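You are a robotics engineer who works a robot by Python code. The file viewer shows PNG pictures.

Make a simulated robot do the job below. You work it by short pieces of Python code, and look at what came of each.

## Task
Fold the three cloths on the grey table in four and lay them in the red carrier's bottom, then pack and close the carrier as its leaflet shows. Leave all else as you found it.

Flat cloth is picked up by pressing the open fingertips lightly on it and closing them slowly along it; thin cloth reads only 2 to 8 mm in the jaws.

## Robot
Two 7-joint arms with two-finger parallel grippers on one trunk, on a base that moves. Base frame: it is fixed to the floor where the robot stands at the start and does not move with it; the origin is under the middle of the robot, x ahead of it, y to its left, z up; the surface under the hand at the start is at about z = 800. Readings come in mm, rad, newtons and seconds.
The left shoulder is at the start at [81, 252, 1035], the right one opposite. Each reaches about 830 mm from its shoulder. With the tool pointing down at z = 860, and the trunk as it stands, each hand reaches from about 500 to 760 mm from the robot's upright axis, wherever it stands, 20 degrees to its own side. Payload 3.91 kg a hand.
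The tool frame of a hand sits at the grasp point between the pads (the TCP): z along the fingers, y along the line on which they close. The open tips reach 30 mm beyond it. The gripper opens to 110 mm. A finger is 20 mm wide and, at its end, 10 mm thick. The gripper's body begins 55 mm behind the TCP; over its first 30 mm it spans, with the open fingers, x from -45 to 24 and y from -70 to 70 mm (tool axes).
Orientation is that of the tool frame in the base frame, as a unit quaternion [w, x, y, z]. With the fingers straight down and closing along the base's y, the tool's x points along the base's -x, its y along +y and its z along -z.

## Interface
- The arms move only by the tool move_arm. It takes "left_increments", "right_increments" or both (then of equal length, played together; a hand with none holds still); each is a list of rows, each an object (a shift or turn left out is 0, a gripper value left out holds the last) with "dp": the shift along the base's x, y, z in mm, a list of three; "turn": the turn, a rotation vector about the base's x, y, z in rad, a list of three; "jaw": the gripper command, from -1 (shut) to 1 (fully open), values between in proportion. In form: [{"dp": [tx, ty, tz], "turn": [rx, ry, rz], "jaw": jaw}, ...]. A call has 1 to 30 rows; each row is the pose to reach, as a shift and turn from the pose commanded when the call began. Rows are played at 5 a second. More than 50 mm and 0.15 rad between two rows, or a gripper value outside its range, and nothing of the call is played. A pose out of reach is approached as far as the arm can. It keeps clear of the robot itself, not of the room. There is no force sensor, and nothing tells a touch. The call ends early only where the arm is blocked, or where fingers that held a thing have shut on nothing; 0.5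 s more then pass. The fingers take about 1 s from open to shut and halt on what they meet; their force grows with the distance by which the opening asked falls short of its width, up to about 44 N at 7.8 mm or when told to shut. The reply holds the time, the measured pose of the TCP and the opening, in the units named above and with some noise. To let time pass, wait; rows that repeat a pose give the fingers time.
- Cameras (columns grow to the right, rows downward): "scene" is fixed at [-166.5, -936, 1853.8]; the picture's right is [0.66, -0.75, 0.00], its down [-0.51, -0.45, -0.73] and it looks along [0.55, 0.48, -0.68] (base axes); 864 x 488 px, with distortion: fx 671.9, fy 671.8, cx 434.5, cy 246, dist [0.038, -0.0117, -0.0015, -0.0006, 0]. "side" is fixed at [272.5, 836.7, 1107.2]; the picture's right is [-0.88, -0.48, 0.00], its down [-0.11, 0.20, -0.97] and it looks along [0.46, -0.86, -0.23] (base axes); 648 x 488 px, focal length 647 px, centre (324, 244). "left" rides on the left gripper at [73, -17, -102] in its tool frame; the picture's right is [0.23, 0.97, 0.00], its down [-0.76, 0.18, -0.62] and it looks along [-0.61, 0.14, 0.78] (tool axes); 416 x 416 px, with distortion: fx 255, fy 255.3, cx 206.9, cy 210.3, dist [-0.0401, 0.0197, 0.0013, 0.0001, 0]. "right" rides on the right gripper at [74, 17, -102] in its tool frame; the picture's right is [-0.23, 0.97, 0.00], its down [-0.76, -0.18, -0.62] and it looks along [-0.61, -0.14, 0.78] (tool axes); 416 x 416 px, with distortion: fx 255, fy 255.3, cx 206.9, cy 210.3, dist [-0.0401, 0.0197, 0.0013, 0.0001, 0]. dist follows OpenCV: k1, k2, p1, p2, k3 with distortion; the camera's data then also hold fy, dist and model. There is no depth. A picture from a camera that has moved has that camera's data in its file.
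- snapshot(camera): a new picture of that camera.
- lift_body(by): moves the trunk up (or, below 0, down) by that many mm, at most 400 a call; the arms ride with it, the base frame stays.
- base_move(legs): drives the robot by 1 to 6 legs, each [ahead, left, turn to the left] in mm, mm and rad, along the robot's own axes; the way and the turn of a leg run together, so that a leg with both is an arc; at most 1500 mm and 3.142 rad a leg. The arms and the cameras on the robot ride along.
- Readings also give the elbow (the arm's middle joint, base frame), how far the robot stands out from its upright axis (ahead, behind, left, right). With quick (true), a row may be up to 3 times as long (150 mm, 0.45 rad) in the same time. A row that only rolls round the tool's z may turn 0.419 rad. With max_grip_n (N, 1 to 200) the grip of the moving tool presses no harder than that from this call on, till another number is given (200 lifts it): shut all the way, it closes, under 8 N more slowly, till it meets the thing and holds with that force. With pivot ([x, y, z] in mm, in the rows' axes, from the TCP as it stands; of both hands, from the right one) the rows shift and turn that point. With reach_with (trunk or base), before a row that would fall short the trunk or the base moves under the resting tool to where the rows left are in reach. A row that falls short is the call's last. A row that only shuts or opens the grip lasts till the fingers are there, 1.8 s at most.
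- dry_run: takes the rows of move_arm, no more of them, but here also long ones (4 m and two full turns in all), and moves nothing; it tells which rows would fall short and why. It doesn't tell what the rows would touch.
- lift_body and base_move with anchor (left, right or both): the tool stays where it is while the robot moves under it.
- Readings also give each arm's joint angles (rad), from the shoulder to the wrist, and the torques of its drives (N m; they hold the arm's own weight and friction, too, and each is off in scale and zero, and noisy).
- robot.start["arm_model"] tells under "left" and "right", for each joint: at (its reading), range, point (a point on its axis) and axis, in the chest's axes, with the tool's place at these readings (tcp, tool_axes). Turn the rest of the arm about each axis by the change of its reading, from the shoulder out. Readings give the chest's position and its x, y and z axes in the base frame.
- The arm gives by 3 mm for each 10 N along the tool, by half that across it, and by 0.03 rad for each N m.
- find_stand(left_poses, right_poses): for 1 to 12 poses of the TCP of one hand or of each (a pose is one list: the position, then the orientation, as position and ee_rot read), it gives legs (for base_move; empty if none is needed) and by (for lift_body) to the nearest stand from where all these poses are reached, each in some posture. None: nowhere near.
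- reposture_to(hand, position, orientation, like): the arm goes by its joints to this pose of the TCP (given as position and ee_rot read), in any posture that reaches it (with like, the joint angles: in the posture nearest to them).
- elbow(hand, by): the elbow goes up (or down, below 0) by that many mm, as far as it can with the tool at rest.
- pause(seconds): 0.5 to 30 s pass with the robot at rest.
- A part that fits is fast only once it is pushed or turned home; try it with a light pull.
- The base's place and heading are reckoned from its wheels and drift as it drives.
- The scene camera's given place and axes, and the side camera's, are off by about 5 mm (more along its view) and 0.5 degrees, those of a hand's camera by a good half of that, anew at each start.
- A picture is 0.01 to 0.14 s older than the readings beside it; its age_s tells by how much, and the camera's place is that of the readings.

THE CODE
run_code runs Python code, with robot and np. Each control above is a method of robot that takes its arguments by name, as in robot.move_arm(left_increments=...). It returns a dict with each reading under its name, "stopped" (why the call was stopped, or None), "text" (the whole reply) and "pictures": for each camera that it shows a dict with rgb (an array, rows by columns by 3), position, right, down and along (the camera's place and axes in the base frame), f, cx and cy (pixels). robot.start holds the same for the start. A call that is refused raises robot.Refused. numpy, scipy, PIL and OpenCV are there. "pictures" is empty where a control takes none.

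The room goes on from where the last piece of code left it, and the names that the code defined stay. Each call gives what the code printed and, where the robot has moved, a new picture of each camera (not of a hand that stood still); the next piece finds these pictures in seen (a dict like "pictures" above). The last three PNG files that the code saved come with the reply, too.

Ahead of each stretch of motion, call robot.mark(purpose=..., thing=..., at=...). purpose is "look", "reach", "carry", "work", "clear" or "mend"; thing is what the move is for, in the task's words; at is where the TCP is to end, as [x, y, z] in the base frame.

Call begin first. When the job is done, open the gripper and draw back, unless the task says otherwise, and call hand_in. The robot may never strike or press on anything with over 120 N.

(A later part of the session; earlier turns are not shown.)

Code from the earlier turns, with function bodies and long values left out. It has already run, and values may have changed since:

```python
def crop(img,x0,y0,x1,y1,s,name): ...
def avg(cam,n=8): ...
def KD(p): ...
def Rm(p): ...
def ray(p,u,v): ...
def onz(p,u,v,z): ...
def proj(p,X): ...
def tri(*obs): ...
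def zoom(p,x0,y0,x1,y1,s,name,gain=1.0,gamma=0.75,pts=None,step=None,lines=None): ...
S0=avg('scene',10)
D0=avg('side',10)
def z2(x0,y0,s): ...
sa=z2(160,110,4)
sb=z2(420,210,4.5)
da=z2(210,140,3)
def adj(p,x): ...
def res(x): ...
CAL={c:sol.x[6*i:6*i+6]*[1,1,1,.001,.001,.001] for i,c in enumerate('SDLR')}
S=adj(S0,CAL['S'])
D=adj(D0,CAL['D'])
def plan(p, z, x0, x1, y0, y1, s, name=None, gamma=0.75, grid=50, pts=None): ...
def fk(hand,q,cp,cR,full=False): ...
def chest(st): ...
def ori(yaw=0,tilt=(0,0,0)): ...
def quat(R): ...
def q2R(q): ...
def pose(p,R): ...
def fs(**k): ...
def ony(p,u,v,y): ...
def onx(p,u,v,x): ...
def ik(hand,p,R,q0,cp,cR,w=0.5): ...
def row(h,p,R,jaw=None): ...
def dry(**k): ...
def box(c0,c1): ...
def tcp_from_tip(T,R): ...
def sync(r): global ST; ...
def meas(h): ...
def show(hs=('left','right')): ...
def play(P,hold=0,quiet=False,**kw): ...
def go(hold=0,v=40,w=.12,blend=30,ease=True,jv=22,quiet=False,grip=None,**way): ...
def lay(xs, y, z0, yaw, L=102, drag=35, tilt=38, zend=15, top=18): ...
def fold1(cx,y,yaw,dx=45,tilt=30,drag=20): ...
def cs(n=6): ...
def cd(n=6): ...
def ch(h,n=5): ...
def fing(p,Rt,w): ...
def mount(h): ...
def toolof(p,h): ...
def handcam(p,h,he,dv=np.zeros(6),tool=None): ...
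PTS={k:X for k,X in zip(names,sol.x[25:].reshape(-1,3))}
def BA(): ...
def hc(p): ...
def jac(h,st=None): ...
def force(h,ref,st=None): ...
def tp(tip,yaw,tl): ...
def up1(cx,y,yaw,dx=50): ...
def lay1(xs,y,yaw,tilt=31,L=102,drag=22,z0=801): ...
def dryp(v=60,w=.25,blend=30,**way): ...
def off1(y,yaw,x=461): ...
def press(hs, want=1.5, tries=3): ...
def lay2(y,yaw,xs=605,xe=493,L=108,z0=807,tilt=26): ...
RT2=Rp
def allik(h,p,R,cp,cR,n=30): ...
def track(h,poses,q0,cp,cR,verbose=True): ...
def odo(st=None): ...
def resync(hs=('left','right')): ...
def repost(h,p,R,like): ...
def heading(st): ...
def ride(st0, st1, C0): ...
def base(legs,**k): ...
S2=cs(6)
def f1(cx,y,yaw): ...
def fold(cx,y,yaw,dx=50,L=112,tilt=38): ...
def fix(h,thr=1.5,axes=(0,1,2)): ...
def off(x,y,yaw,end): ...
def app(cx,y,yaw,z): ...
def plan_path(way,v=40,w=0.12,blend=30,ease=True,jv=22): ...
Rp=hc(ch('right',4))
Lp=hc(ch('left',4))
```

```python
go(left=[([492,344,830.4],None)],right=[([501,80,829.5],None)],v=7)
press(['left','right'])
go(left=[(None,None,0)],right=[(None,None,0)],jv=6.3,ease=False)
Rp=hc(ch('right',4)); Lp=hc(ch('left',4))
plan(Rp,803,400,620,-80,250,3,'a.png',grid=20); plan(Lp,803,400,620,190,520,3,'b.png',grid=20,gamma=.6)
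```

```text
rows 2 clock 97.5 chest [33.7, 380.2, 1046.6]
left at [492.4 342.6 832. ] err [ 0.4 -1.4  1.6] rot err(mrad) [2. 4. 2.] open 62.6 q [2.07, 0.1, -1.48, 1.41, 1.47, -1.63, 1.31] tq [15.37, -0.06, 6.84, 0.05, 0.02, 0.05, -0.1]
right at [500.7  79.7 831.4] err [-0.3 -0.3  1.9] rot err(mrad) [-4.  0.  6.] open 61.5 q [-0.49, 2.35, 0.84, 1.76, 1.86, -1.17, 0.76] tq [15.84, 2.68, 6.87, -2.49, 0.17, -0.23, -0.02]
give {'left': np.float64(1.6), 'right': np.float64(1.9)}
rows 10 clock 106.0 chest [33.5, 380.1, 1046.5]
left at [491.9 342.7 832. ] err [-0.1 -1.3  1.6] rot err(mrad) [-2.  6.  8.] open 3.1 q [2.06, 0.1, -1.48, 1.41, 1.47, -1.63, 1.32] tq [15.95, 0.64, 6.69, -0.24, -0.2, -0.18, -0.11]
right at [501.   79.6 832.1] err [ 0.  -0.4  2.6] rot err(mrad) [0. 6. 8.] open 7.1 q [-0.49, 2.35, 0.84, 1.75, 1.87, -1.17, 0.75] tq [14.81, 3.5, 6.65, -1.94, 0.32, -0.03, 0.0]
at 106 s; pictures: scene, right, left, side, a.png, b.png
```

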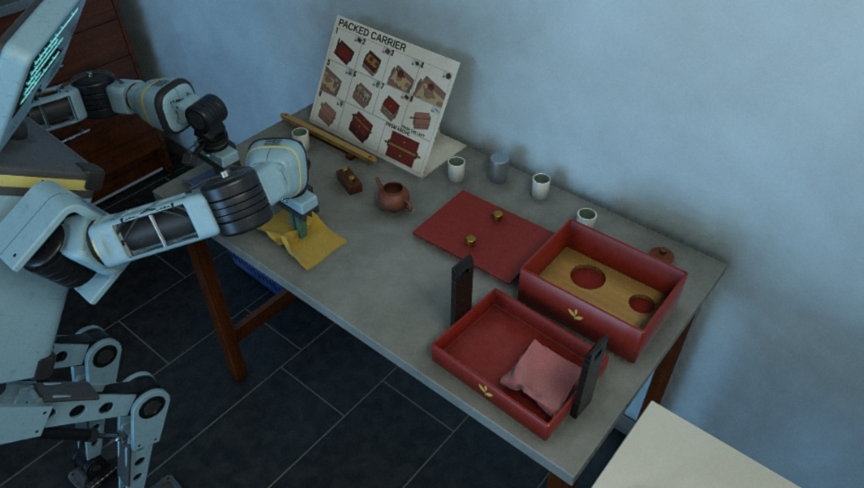

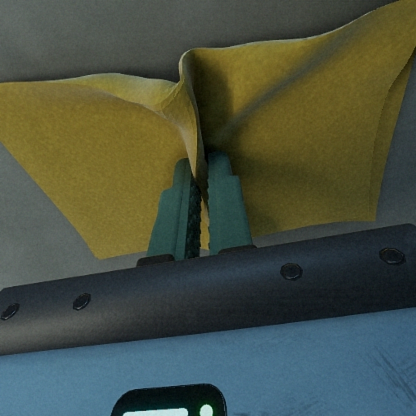

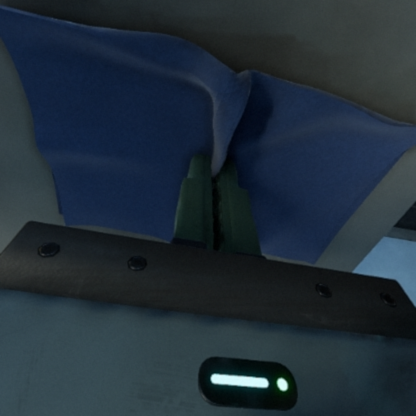

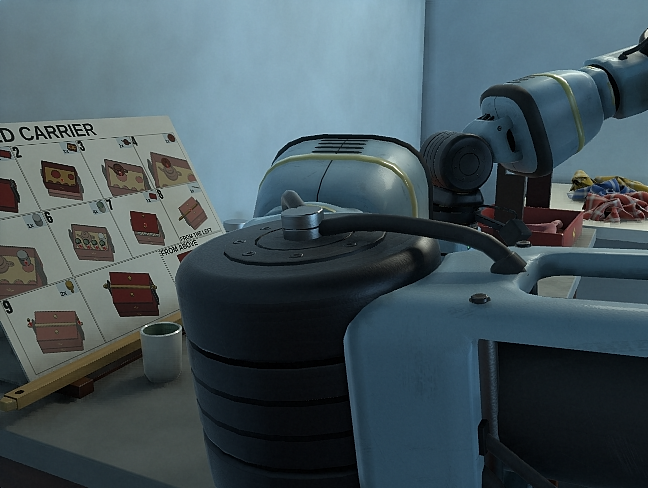

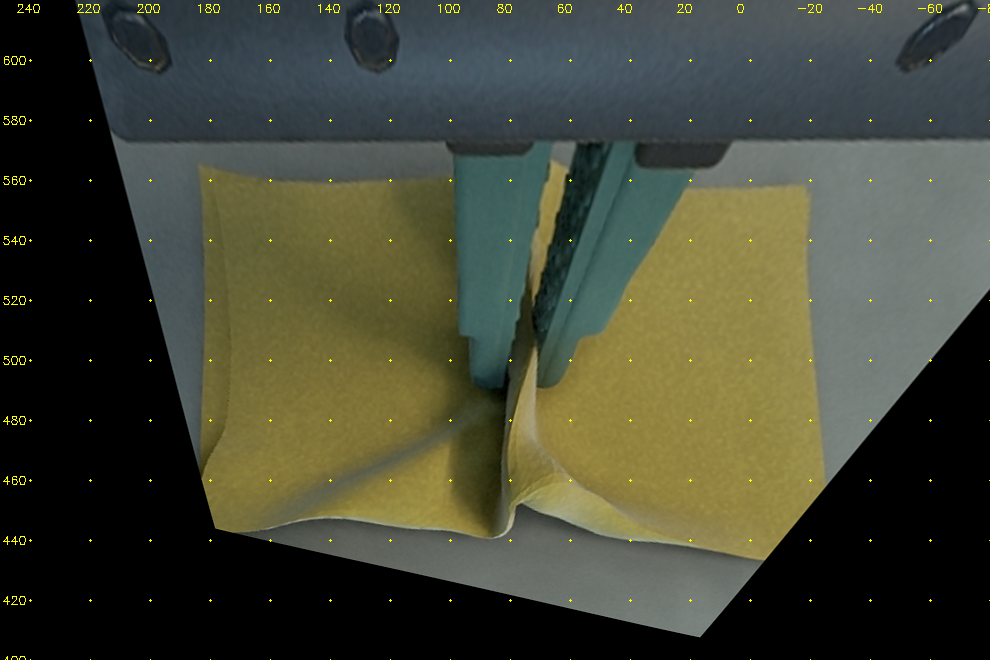

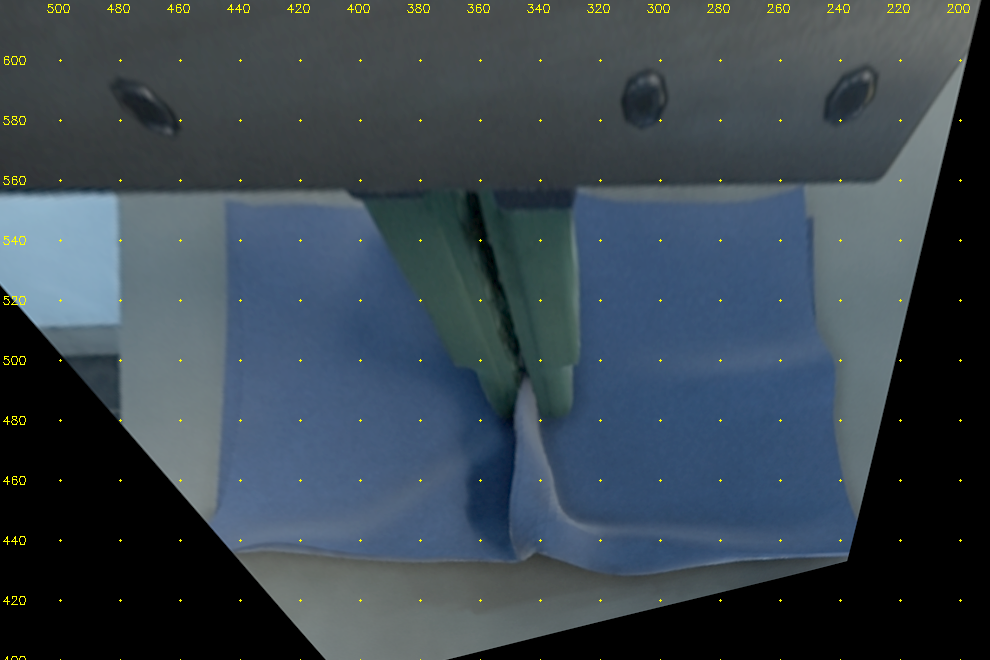

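```python
robot.mark(purpose='work',thing='blue and yellow cloths',at=[480,344,965])
go(left=[([491,344,880],None,None,14),([480,348,965],None)],right=[([500,80,880],None,None,14),([485,72,965],None)],v=20)
zoom(cs(5),160,130,370,290,6,'c.png')
```

```text
rows 9 clock 108.3 chest [34.1, 380.1, 1046.7]
left at [480.6 346.9 964.6] err [ 0.6 -1.1 -0.4] rot err(mrad) [2. 6. 8.] open 3.1 q [2.31, 0.1, -1.41, 1.4, 1.7, -1.77, 1.35] tq [17.14, 0.96, 8.37, -1.45, -0.18, 0.01, -0.1]
right at [484.8  71.4 964.8] err [-0.2 -0.6 -0.2] rot err(mrad) [-2.  6.  8.] open 3.1 q [-0.25, 2.3, 0.93, 1.75, 2.02, -1.45, 0.7] tq [15.97, 5.21, 8.57, -4.29, 0.17, -0.11, 0.02]
at 109 s; pictures: scene, right, left, side, c.png
```

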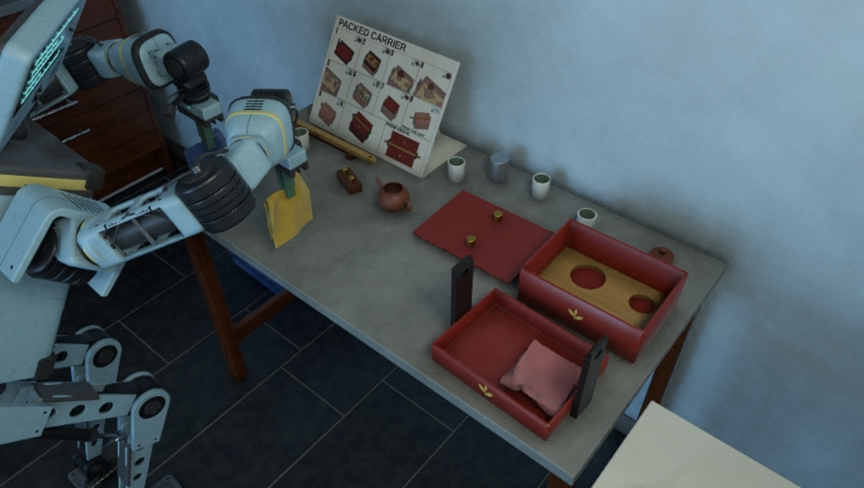

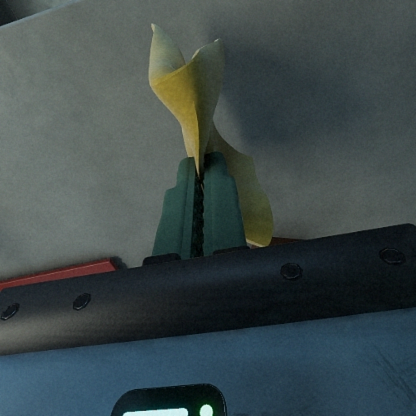

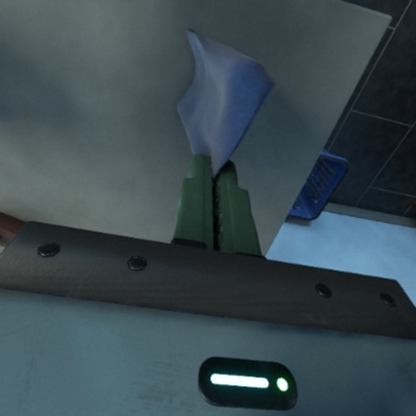

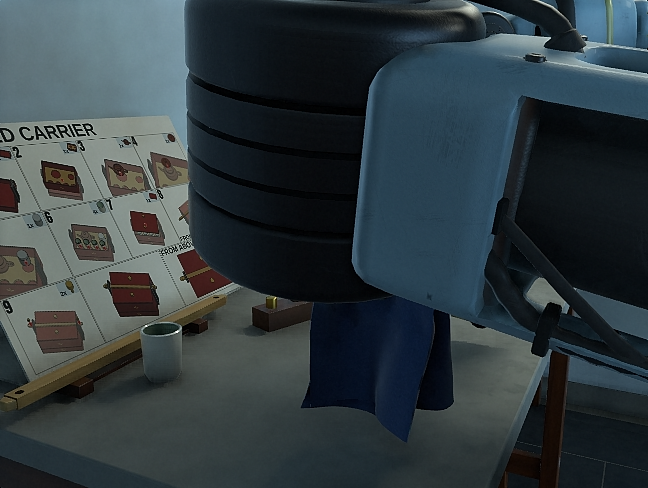

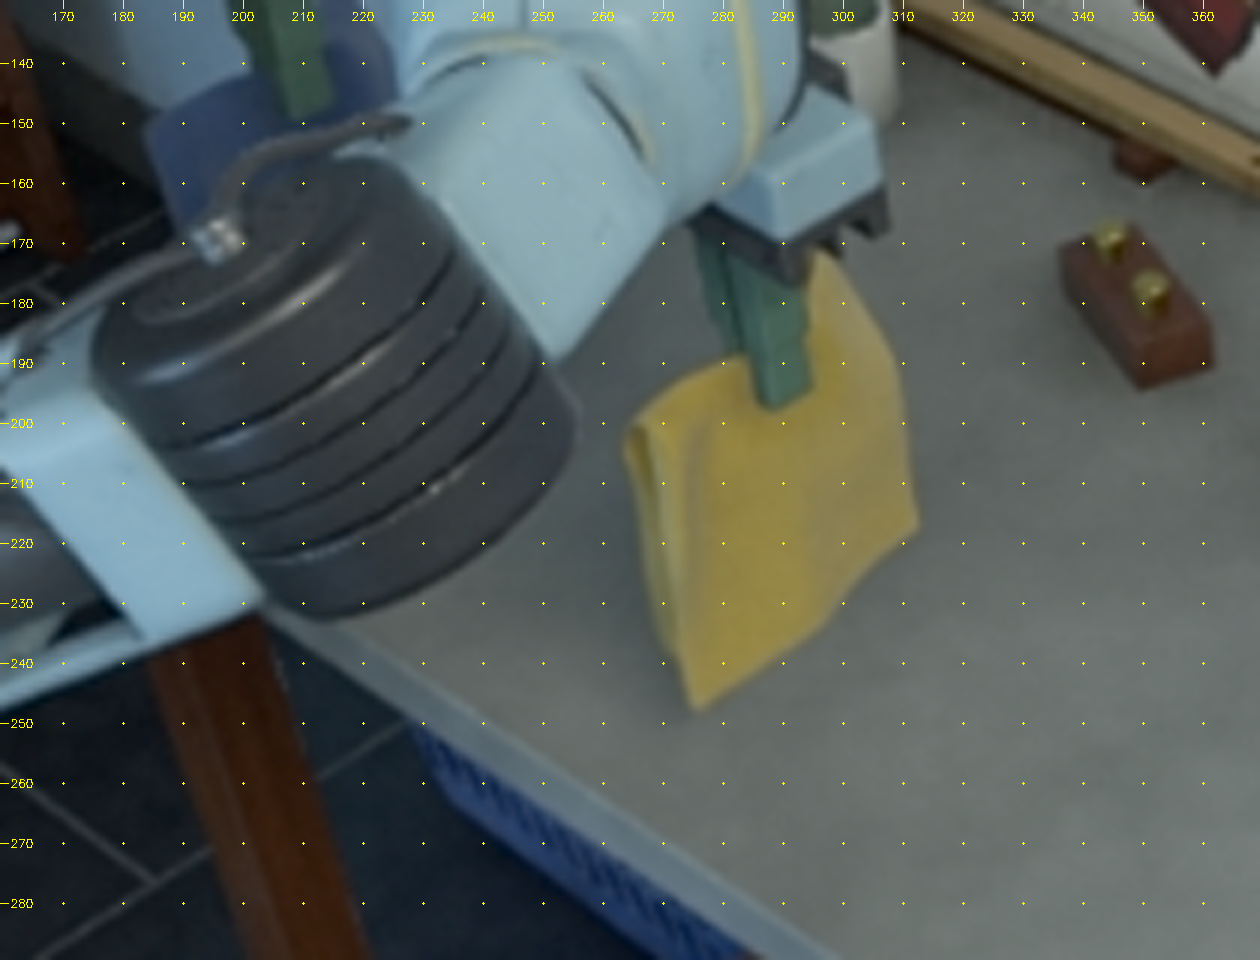

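```python
print('counter floor line',onz(D,566,407,0),onz(D,646,422,0))
for u,v in((600,229),(646,232)): print('top edge',[ony(D,u,v,y) for y in(-760,-850)])
for z in(750,800,850): print(z,onz(S,652,401,z),onz(S,594,486,z),onz(RT2,0,187,z),onz(RT2,120,211,z))
print('pile',[ony(D,580,170,y) for y in(-1000,-1300)])
wl=[([430,360,1010],ori(-90))]; wr=[([395,70,1015],ori(90))]
if dryp(v=30,left=wl,right=wr):
    robot.mark(purpose='carry',thing='yellow and blue cloths',at=[480,-463,846])
    go(left=wl,right=wr,v=25,w=.12)
    base([[64,-550,0.009]])
```

```text
counter floor line [  511.8 -1452.9     0. ] [  253.5 -1468.      0. ]
top edge [array([ 401.8, -760. ,  793. ]), array([ 409.1, -850. ,  775.6])]
top edge [array([ 306.1, -760. ,  795.6]), array([ 308. , -850. ,  778.3])]
750 [ 669.5 -753.3  750. ] [ 445.4 -761.4  750. ] [ 174.6 -795.2  750. ] [ 376.1 -790.4  750. ]
800 [ 631.7 -761.5  800. ] [ 417.6 -769.3  800. ] [ 211.4 -750.2  800. ] [ 385.  -746.1  800. ]
850 [ 593.8 -769.7  850. ] [ 389.9 -777.1  850. ] [ 248.2 -705.2  850. ] [ 393.9 -701.8  850. ]
pile [array([  484.4, -1000. ,   900.2]), array([  519. , -1300. ,   867.1])]
dry 7 every row is in reach
rows 15 clock 113.6 chest [34.1, 379.9, 1046.1]
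left at [ 430.5  358.5 1009.7] err [ 0.5 -1.5 -0.3] rot err(mrad) [9.9 1.4 2.8] open 3.1 q [2.44, 0.16, -1.41, 1.57, 1.85, -1.77, -0.1] tq [16.1, 1.28, 7.78, -2.29, -0.1, -0.07, -0.07]
right at [ 394.5   69.2 1015. ] err [-0.5 -0.8  0. ] rot err(mrad) [-5.7 -2.8 14.1] open 3.1 q [-0.16, 2.08, 1.12, 2.03, 2.03, -1.66, -0.69] tq [11.95, 5.66, 8.1, -3.97, 0.16, -0.14, -0.08]
odo [30.9, -183.7, -0.013] heading -0.0143 stands [520.0, 320.0, 340.0, 610.0] clock 119.2
left at [ 494.4 -204.1 1009.4] err [ 0.3 -1.3 -0.6] rot err(mrad) [9.9 1.4 5. ] open 3.1 q [2.44, 0.16, -1.42, 1.57, 1.85, -1.77, -0.09] tq [15.61, 1.94, 8.48, -2.44, -0.13, 0.02, -0.17]
right at [ 457.5 -493.5 1014.8] err [-0.2 -0.9 -0.2] rot err(mrad) [-5.7 -2.8 10.7] open 3.1 q [-0.16, 2.08, 1.12, 2.03, 2.03, -1.66, -0.69] tq [12.94, 6.38, 8.03, -3.8, 0.11, -0.11, -0.1]
at 119 s; pictures: scene, right, left, side
```

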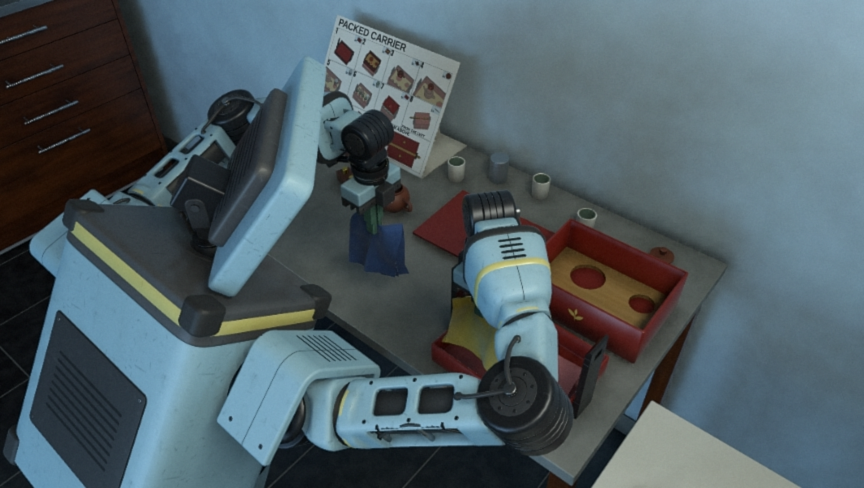

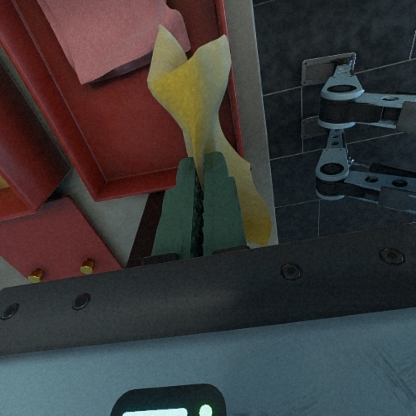

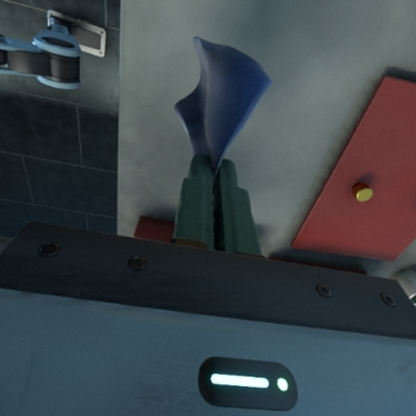

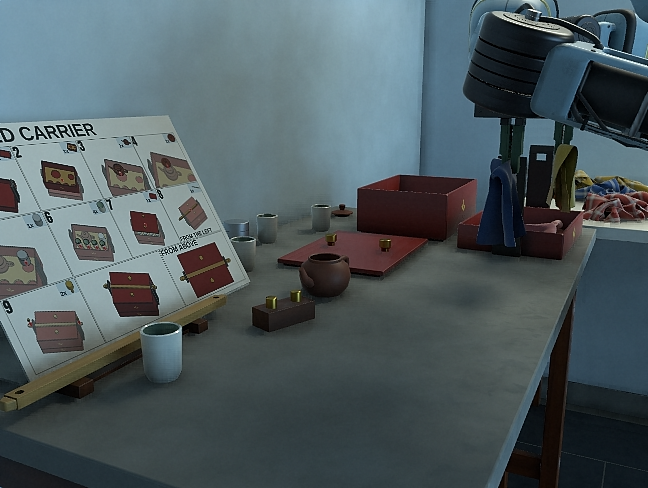

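```python
Rp=hc(ch('right',4)); RT3=Rp
plan(Rp,849.4,400,720,-660,-340,3,'a.png',grid=20,pts=[PTS[k] for k in('T_nl_top','T_fl_top')])
zoom(cd(4),460,100,620,280,6,'b.png')
```

```text
at 124 s; pictures: a.png, b.png
```

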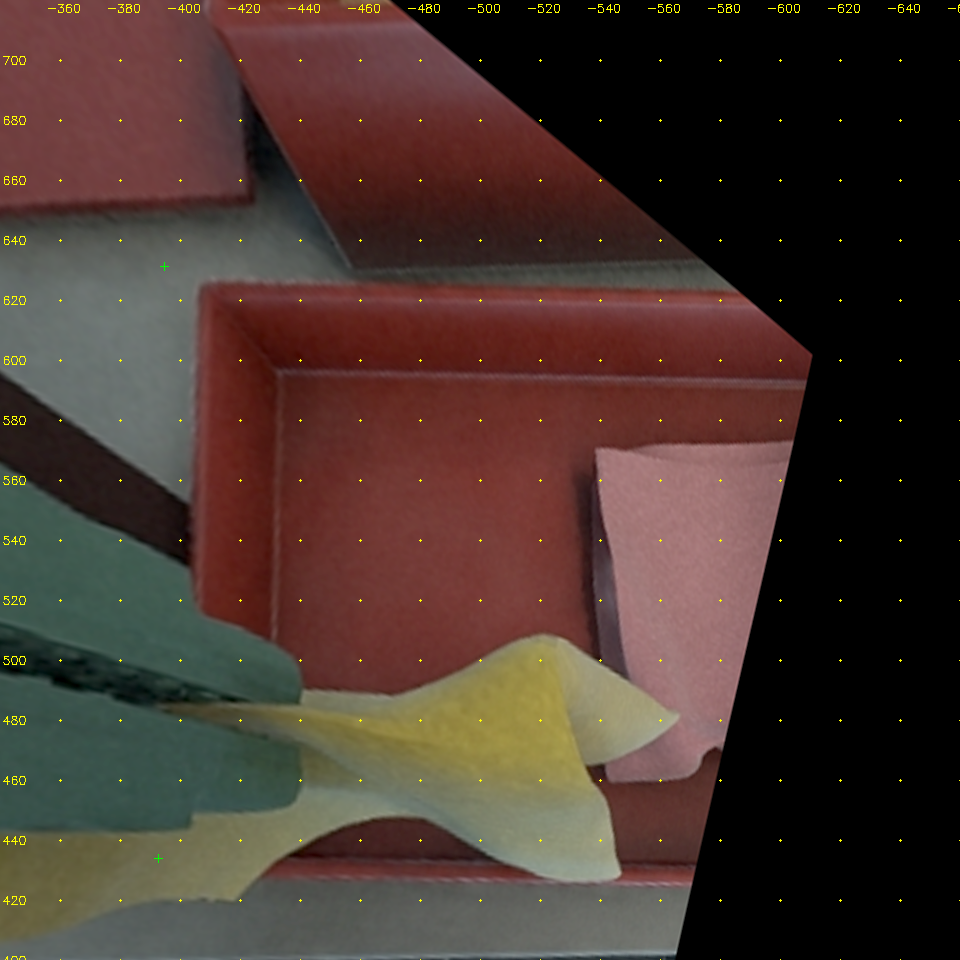

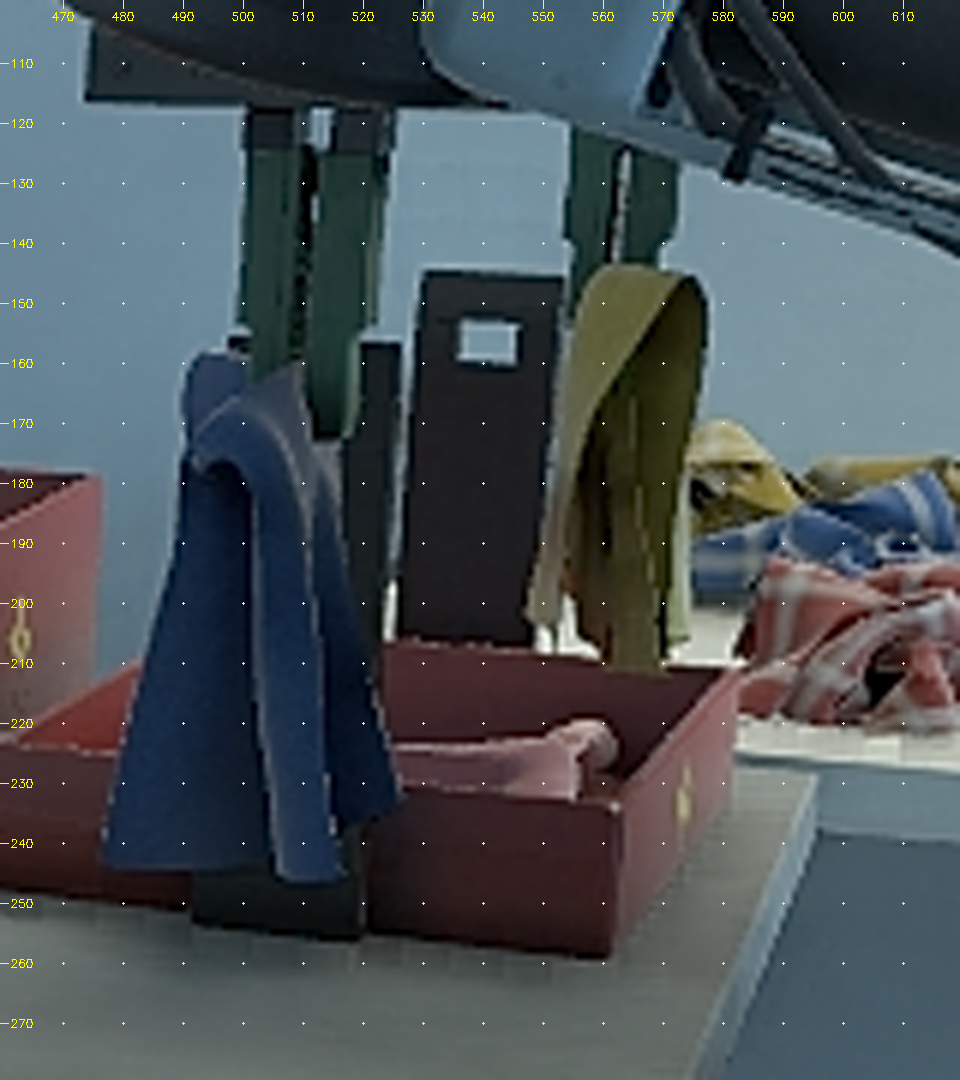

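```python
def lay3(y,yaw,dx=0,z0=807,L=104):
    k=L/108
    return [(*tp([620+dx,y,z0+L+8],yaw,11)[:2],None,26)]+[(*tp([x+dx,y,z0+h*k],yaw,t)[:2],None,13) for x,h,t in[(620,98,13),(587,90,15),(552,72,19),(518,42,23),(491,13,26)]]
w=[tp([530,-484,962],90,5)]+lay3(-477,90,-6)
w3=[(*tp([477,-477,842],90,23)[:2],None,14),(*tp([470,-485,890],90,10)[:2],None,25),([440,-520,1010],ori(60),40)]
if dryp(v=30,right=w+w3):
    go(right=w,v=26,blend=18)
    zoom(cs(3),420,250,640,450,5,'a.png')
```

```text
dry 27 every row is in reach
rows 22 clock 130.6 chest [98.0, -181.2, 1046.9]
right at [ 471.5 -477.6  846.4] err [-0.3 -0.6 -0.1] rot err(mrad) [-6.8 -2.6  4.2] open 3.1 q [-0.44, 1.95, 0.89, 2.43, 1.12, -1.17, -0.27] tq [10.82, 4.76, 7.57, -1.03, -0.22, 0.12, -0.06]
at 131 s; pictures: scene, right, side, a.png
```

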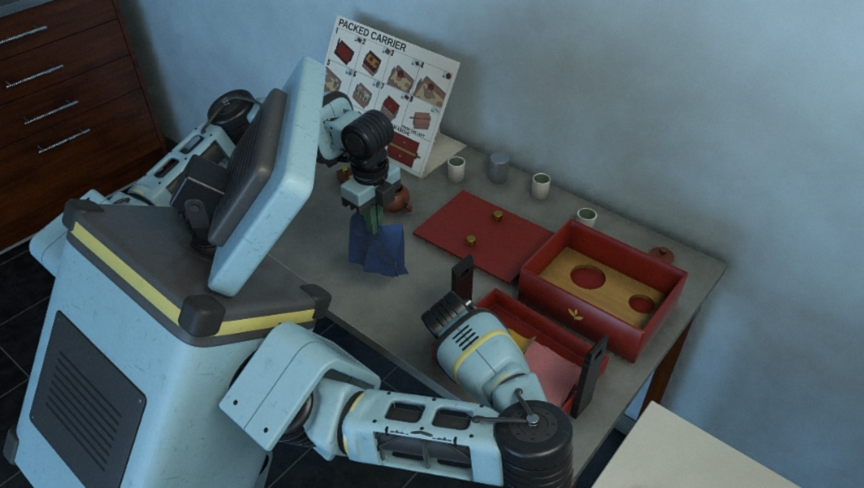

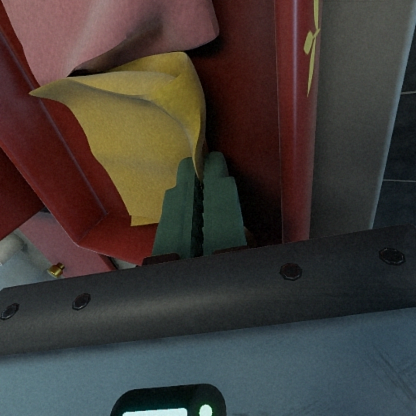

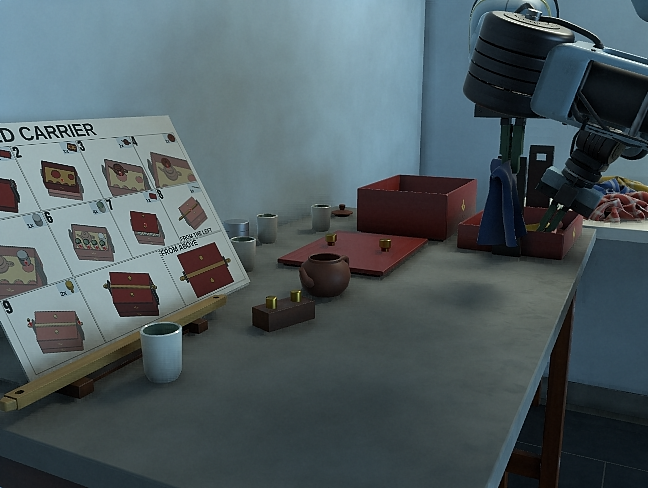

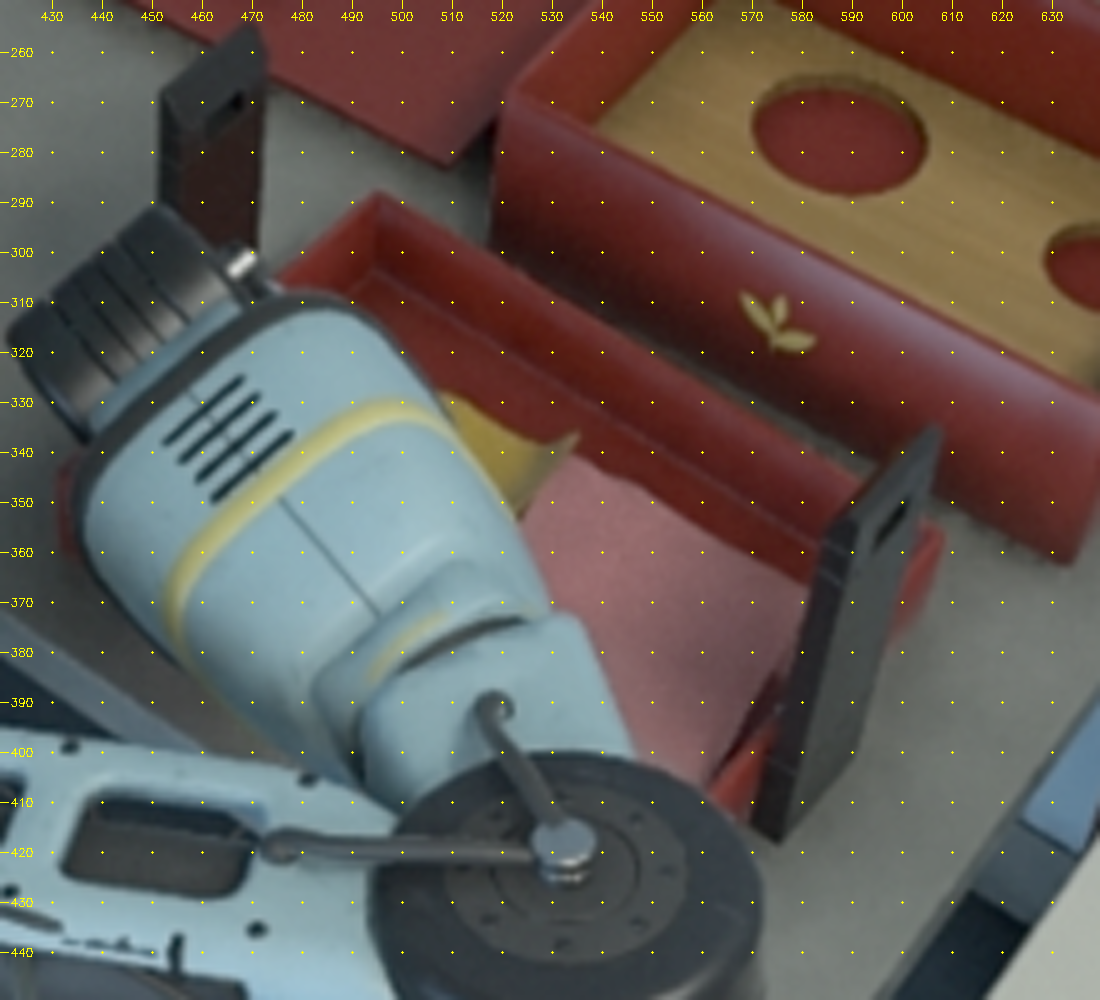

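```python
robot.mark(purpose='clear',thing='yellow cloth',at=[440,-520,1010])
go(right=[(None,None,18)],jv=9,quiet=True)
go(right=w3,v=35)
Rp=hc(ch('right',5)); RT4=Rp
plan(Rp,815,400,700,-700,-380,3,'a.png',grid=20); zoom(cd(4),450,170,620,280,6,'b.png')
```

```text
rows 10 clock 134.4 chest [97.9, -181.4, 1046.7]
right at [ 438.9 -521.7 1009.9] err [-1.1 -1.7 -0.1] rot err(mrad) [-4.2 -4.7 11.7] open 40.5 q [-0.07, 1.99, 1.03, 2.08, 2.01, -1.69, -0.22] tq [11.45, 7.74, 8.06, -3.86, 0.16, -0.12, -0.07]
at 134 s; pictures: scene, right, side, a.png, b.png
```

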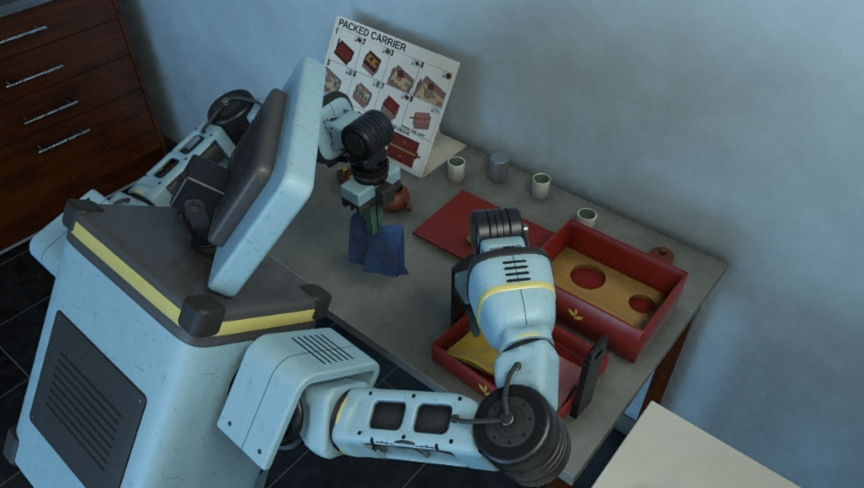

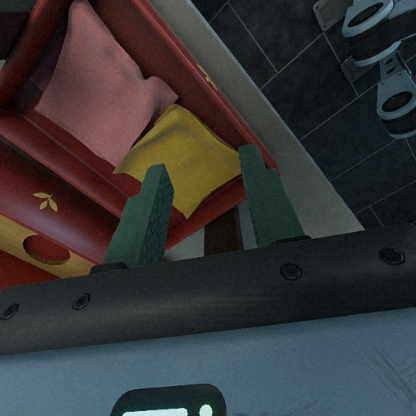

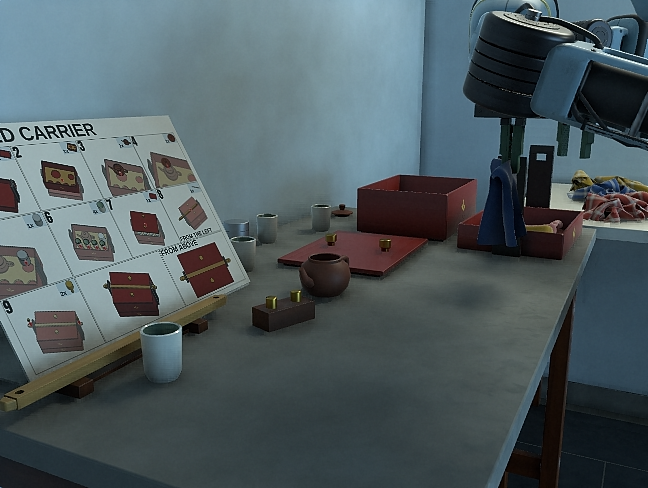

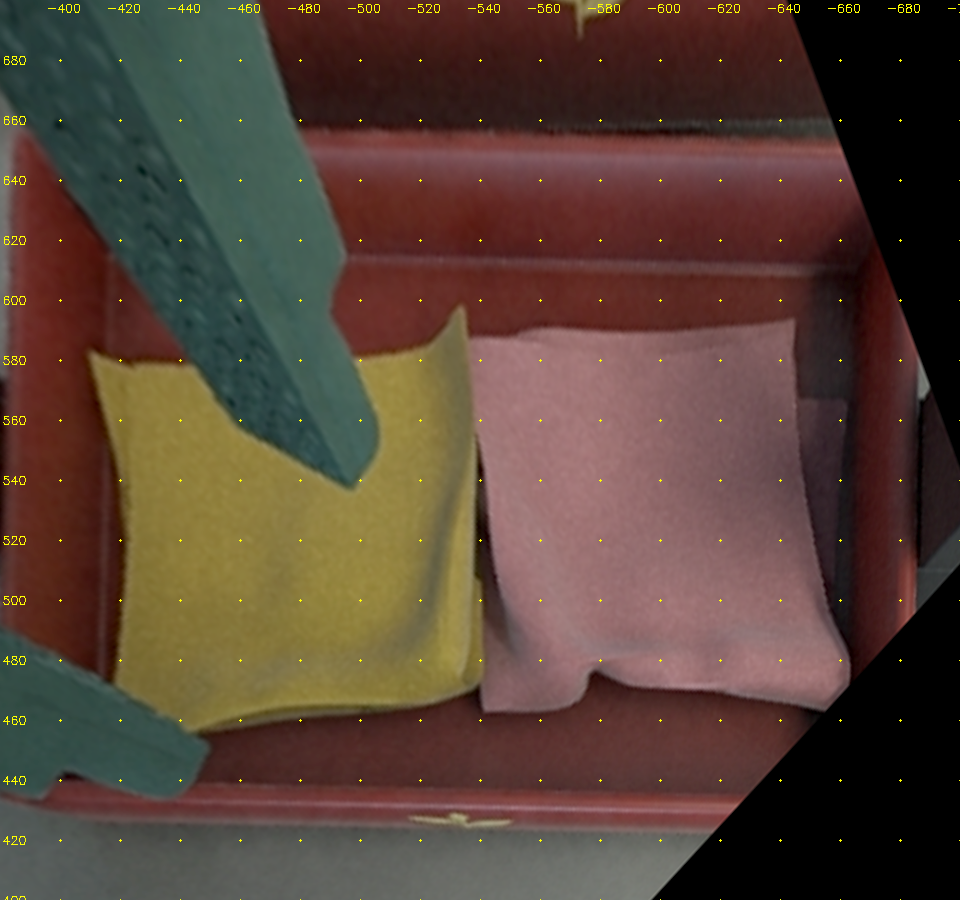

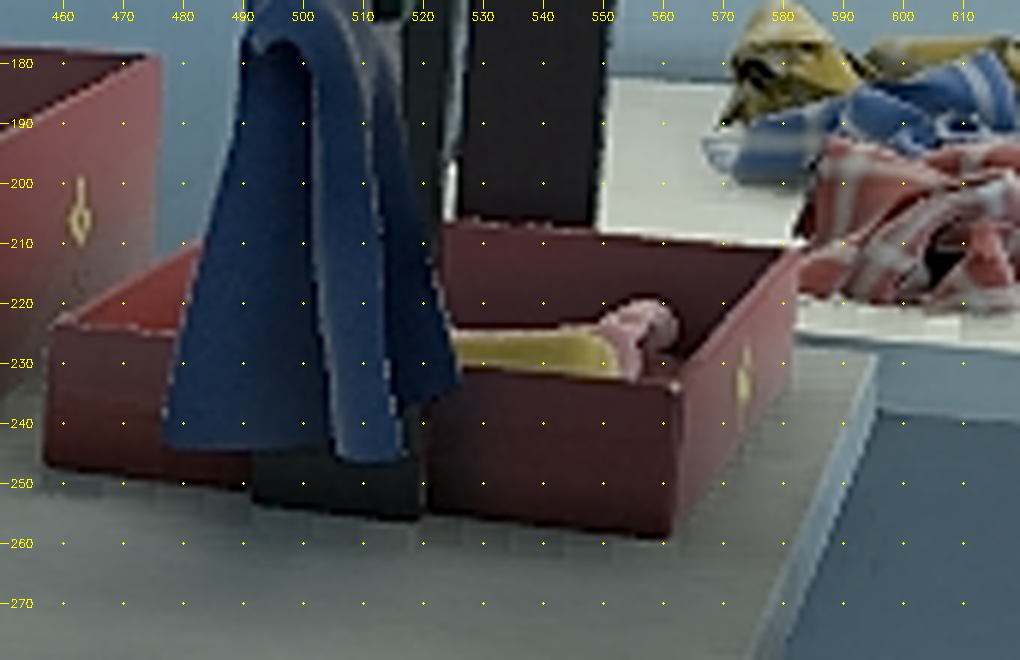

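```python
S=adj(S0,CAL['S']); D=adj(D0,CAL['D']); S2=adj(dict(S0,rgb=S2['rgb']),CAL['S'])
sc=z2(430,135,6); dc=z2(0,105,4)
def sz(p,X,w): return w*np.dot(X-p['position'],p['along'])/p['f']
for n,a,b,w in[('cupA',sc(159,158),da(100,298),17.5),('cupB',sc(671,259),da(172,228),17.7),('cupC',sc(942,473),da(333,198),19.7),('caddy',sc(418,140),da(82,245),19),('pot rim',sa(932,311),da(344,350),22.5),('knob far',sb(350,14),da(364,284),9.7),('potlid knob',sb(1094,178),da(396,194),7)]:
    X,e=tri((S,*a),(D,*b)); PTS[n]=X; print(n,X,e,'dia',round(sz(S,X,w),1))
zoom(S2,270,100,430,220,7,'a.png'); zoom(D,0,230,360,420,3.5,'b.png')
plan(S,832,640,900,-720,-400,3,'c.png',grid=20)
```

```text
cupA [908.2 -56.5 856.8] [0.6, 0.6] dia 44.2
cupB [ 991.4 -258.6  856.6] [1.1, 1.1] dia 43.3
cupC [ 949.7 -413.1  856.3] [0.1, 0.1] dia 45.3
caddy [ 979.  -138.3  866.6] [0.4, 0.4] dia 47.7
pot rim [724.8 -11.5 857.8] [0.1, 0.1] dia 54.1
knob far [ 835.8 -244.3  836.2] [0.8, 0.8] dia 22.8
potlid knob [ 986.6 -591.2  828.7] [0.5, 0.5] dia 15.6
at 134 s; pictures: a.png, b.png, c.png
```

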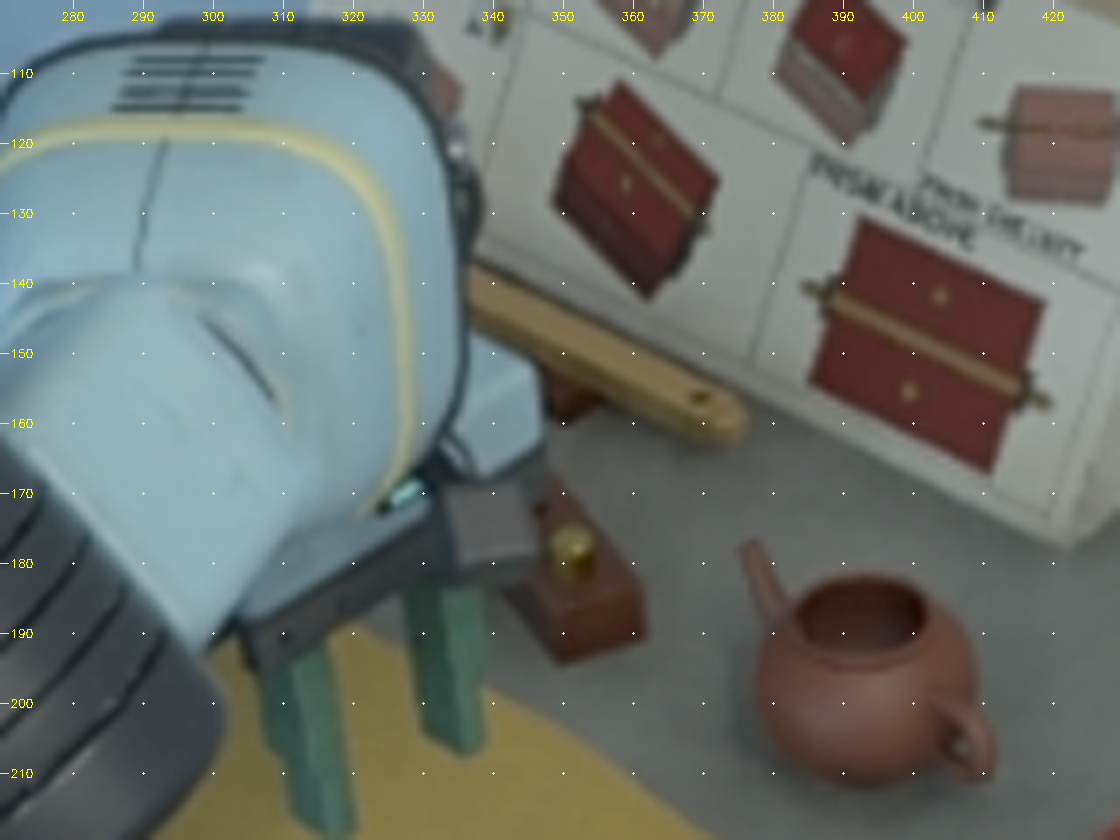

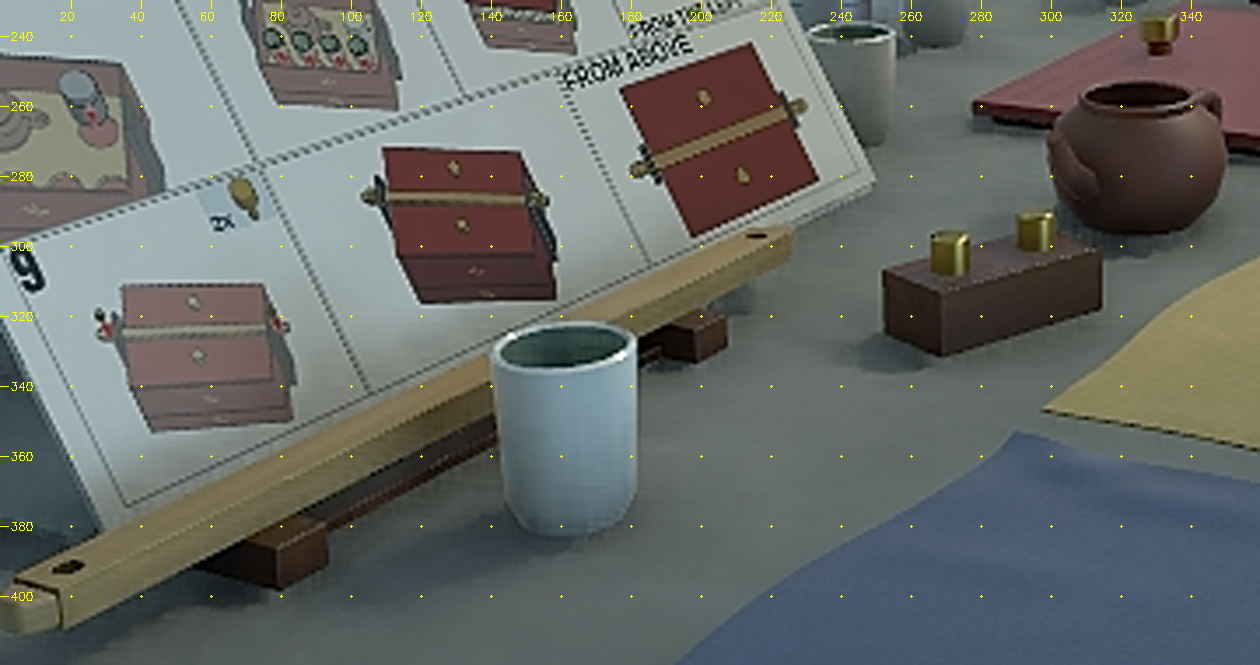

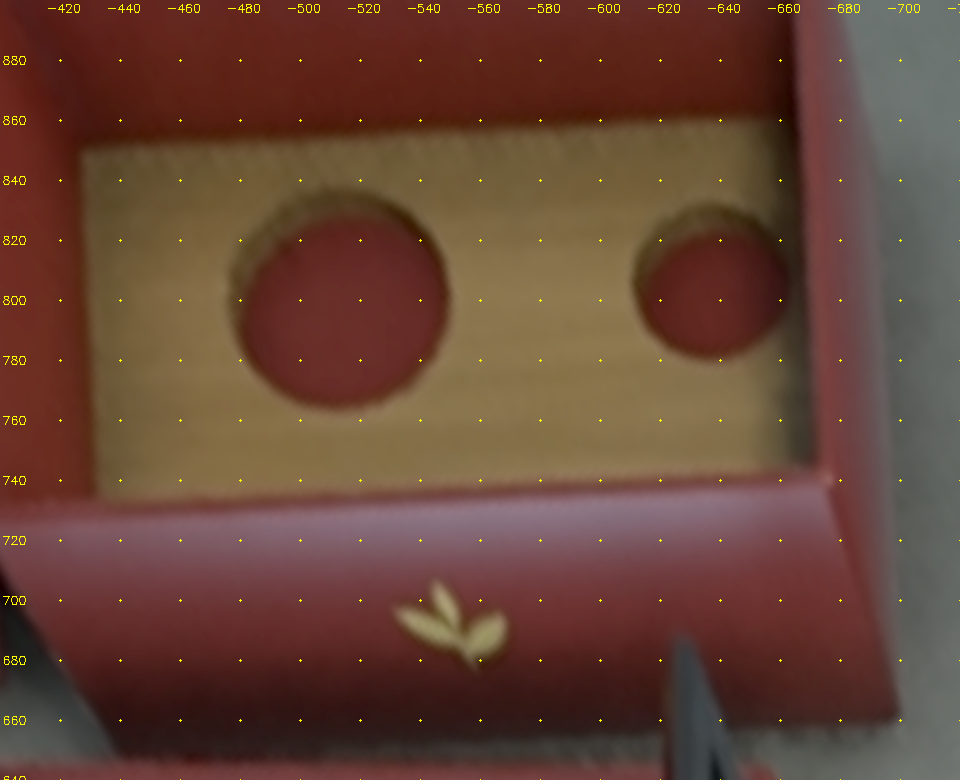

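```python
OFF=np.array([-5,-11,0.])
TG={'lay0':tp([620,-501,920],-90,11)[:2],'lay1':tp([491,-501,838],-90,26)[:2],'tier':([674,-561,868],ori(-88)),'tierup':([436,-528,1065],ori(-90)),'tierdn':([436,-528,912],ori(-90)),
'pot':([725,-11,845],ori(-105)),'caddy':([979,-138,860],ori(-45)),'cupB':([991,-259,855],ori(-45)),'h1':([477,-435,910],ori(-90)),'h4':([477,-621,910],ori(-90)),'cupD':([735,335,855],ori(0)),'cupC':([950,-413,855],ori(-45))}
for keys in(list(TG),[k for k in TG if k!='cupD']):
    r=robot.find_stand(left_poses=[pose(np.array(TG[k][0])+OFF,TG[k][1]) for k in keys]); print(r['text'])
print(odo())
```

```text
legs: [[150.0, 0.0, 0.0], [0.0, 0.0, -1.047]]
by: 0.0
legs: [[150.0, 0.0, 0.0], [0.0, 0.0, -1.047]]
by: 0.0
[  30.9 -183.9   -0. ]
at 134 s; pictures: scene, side
```

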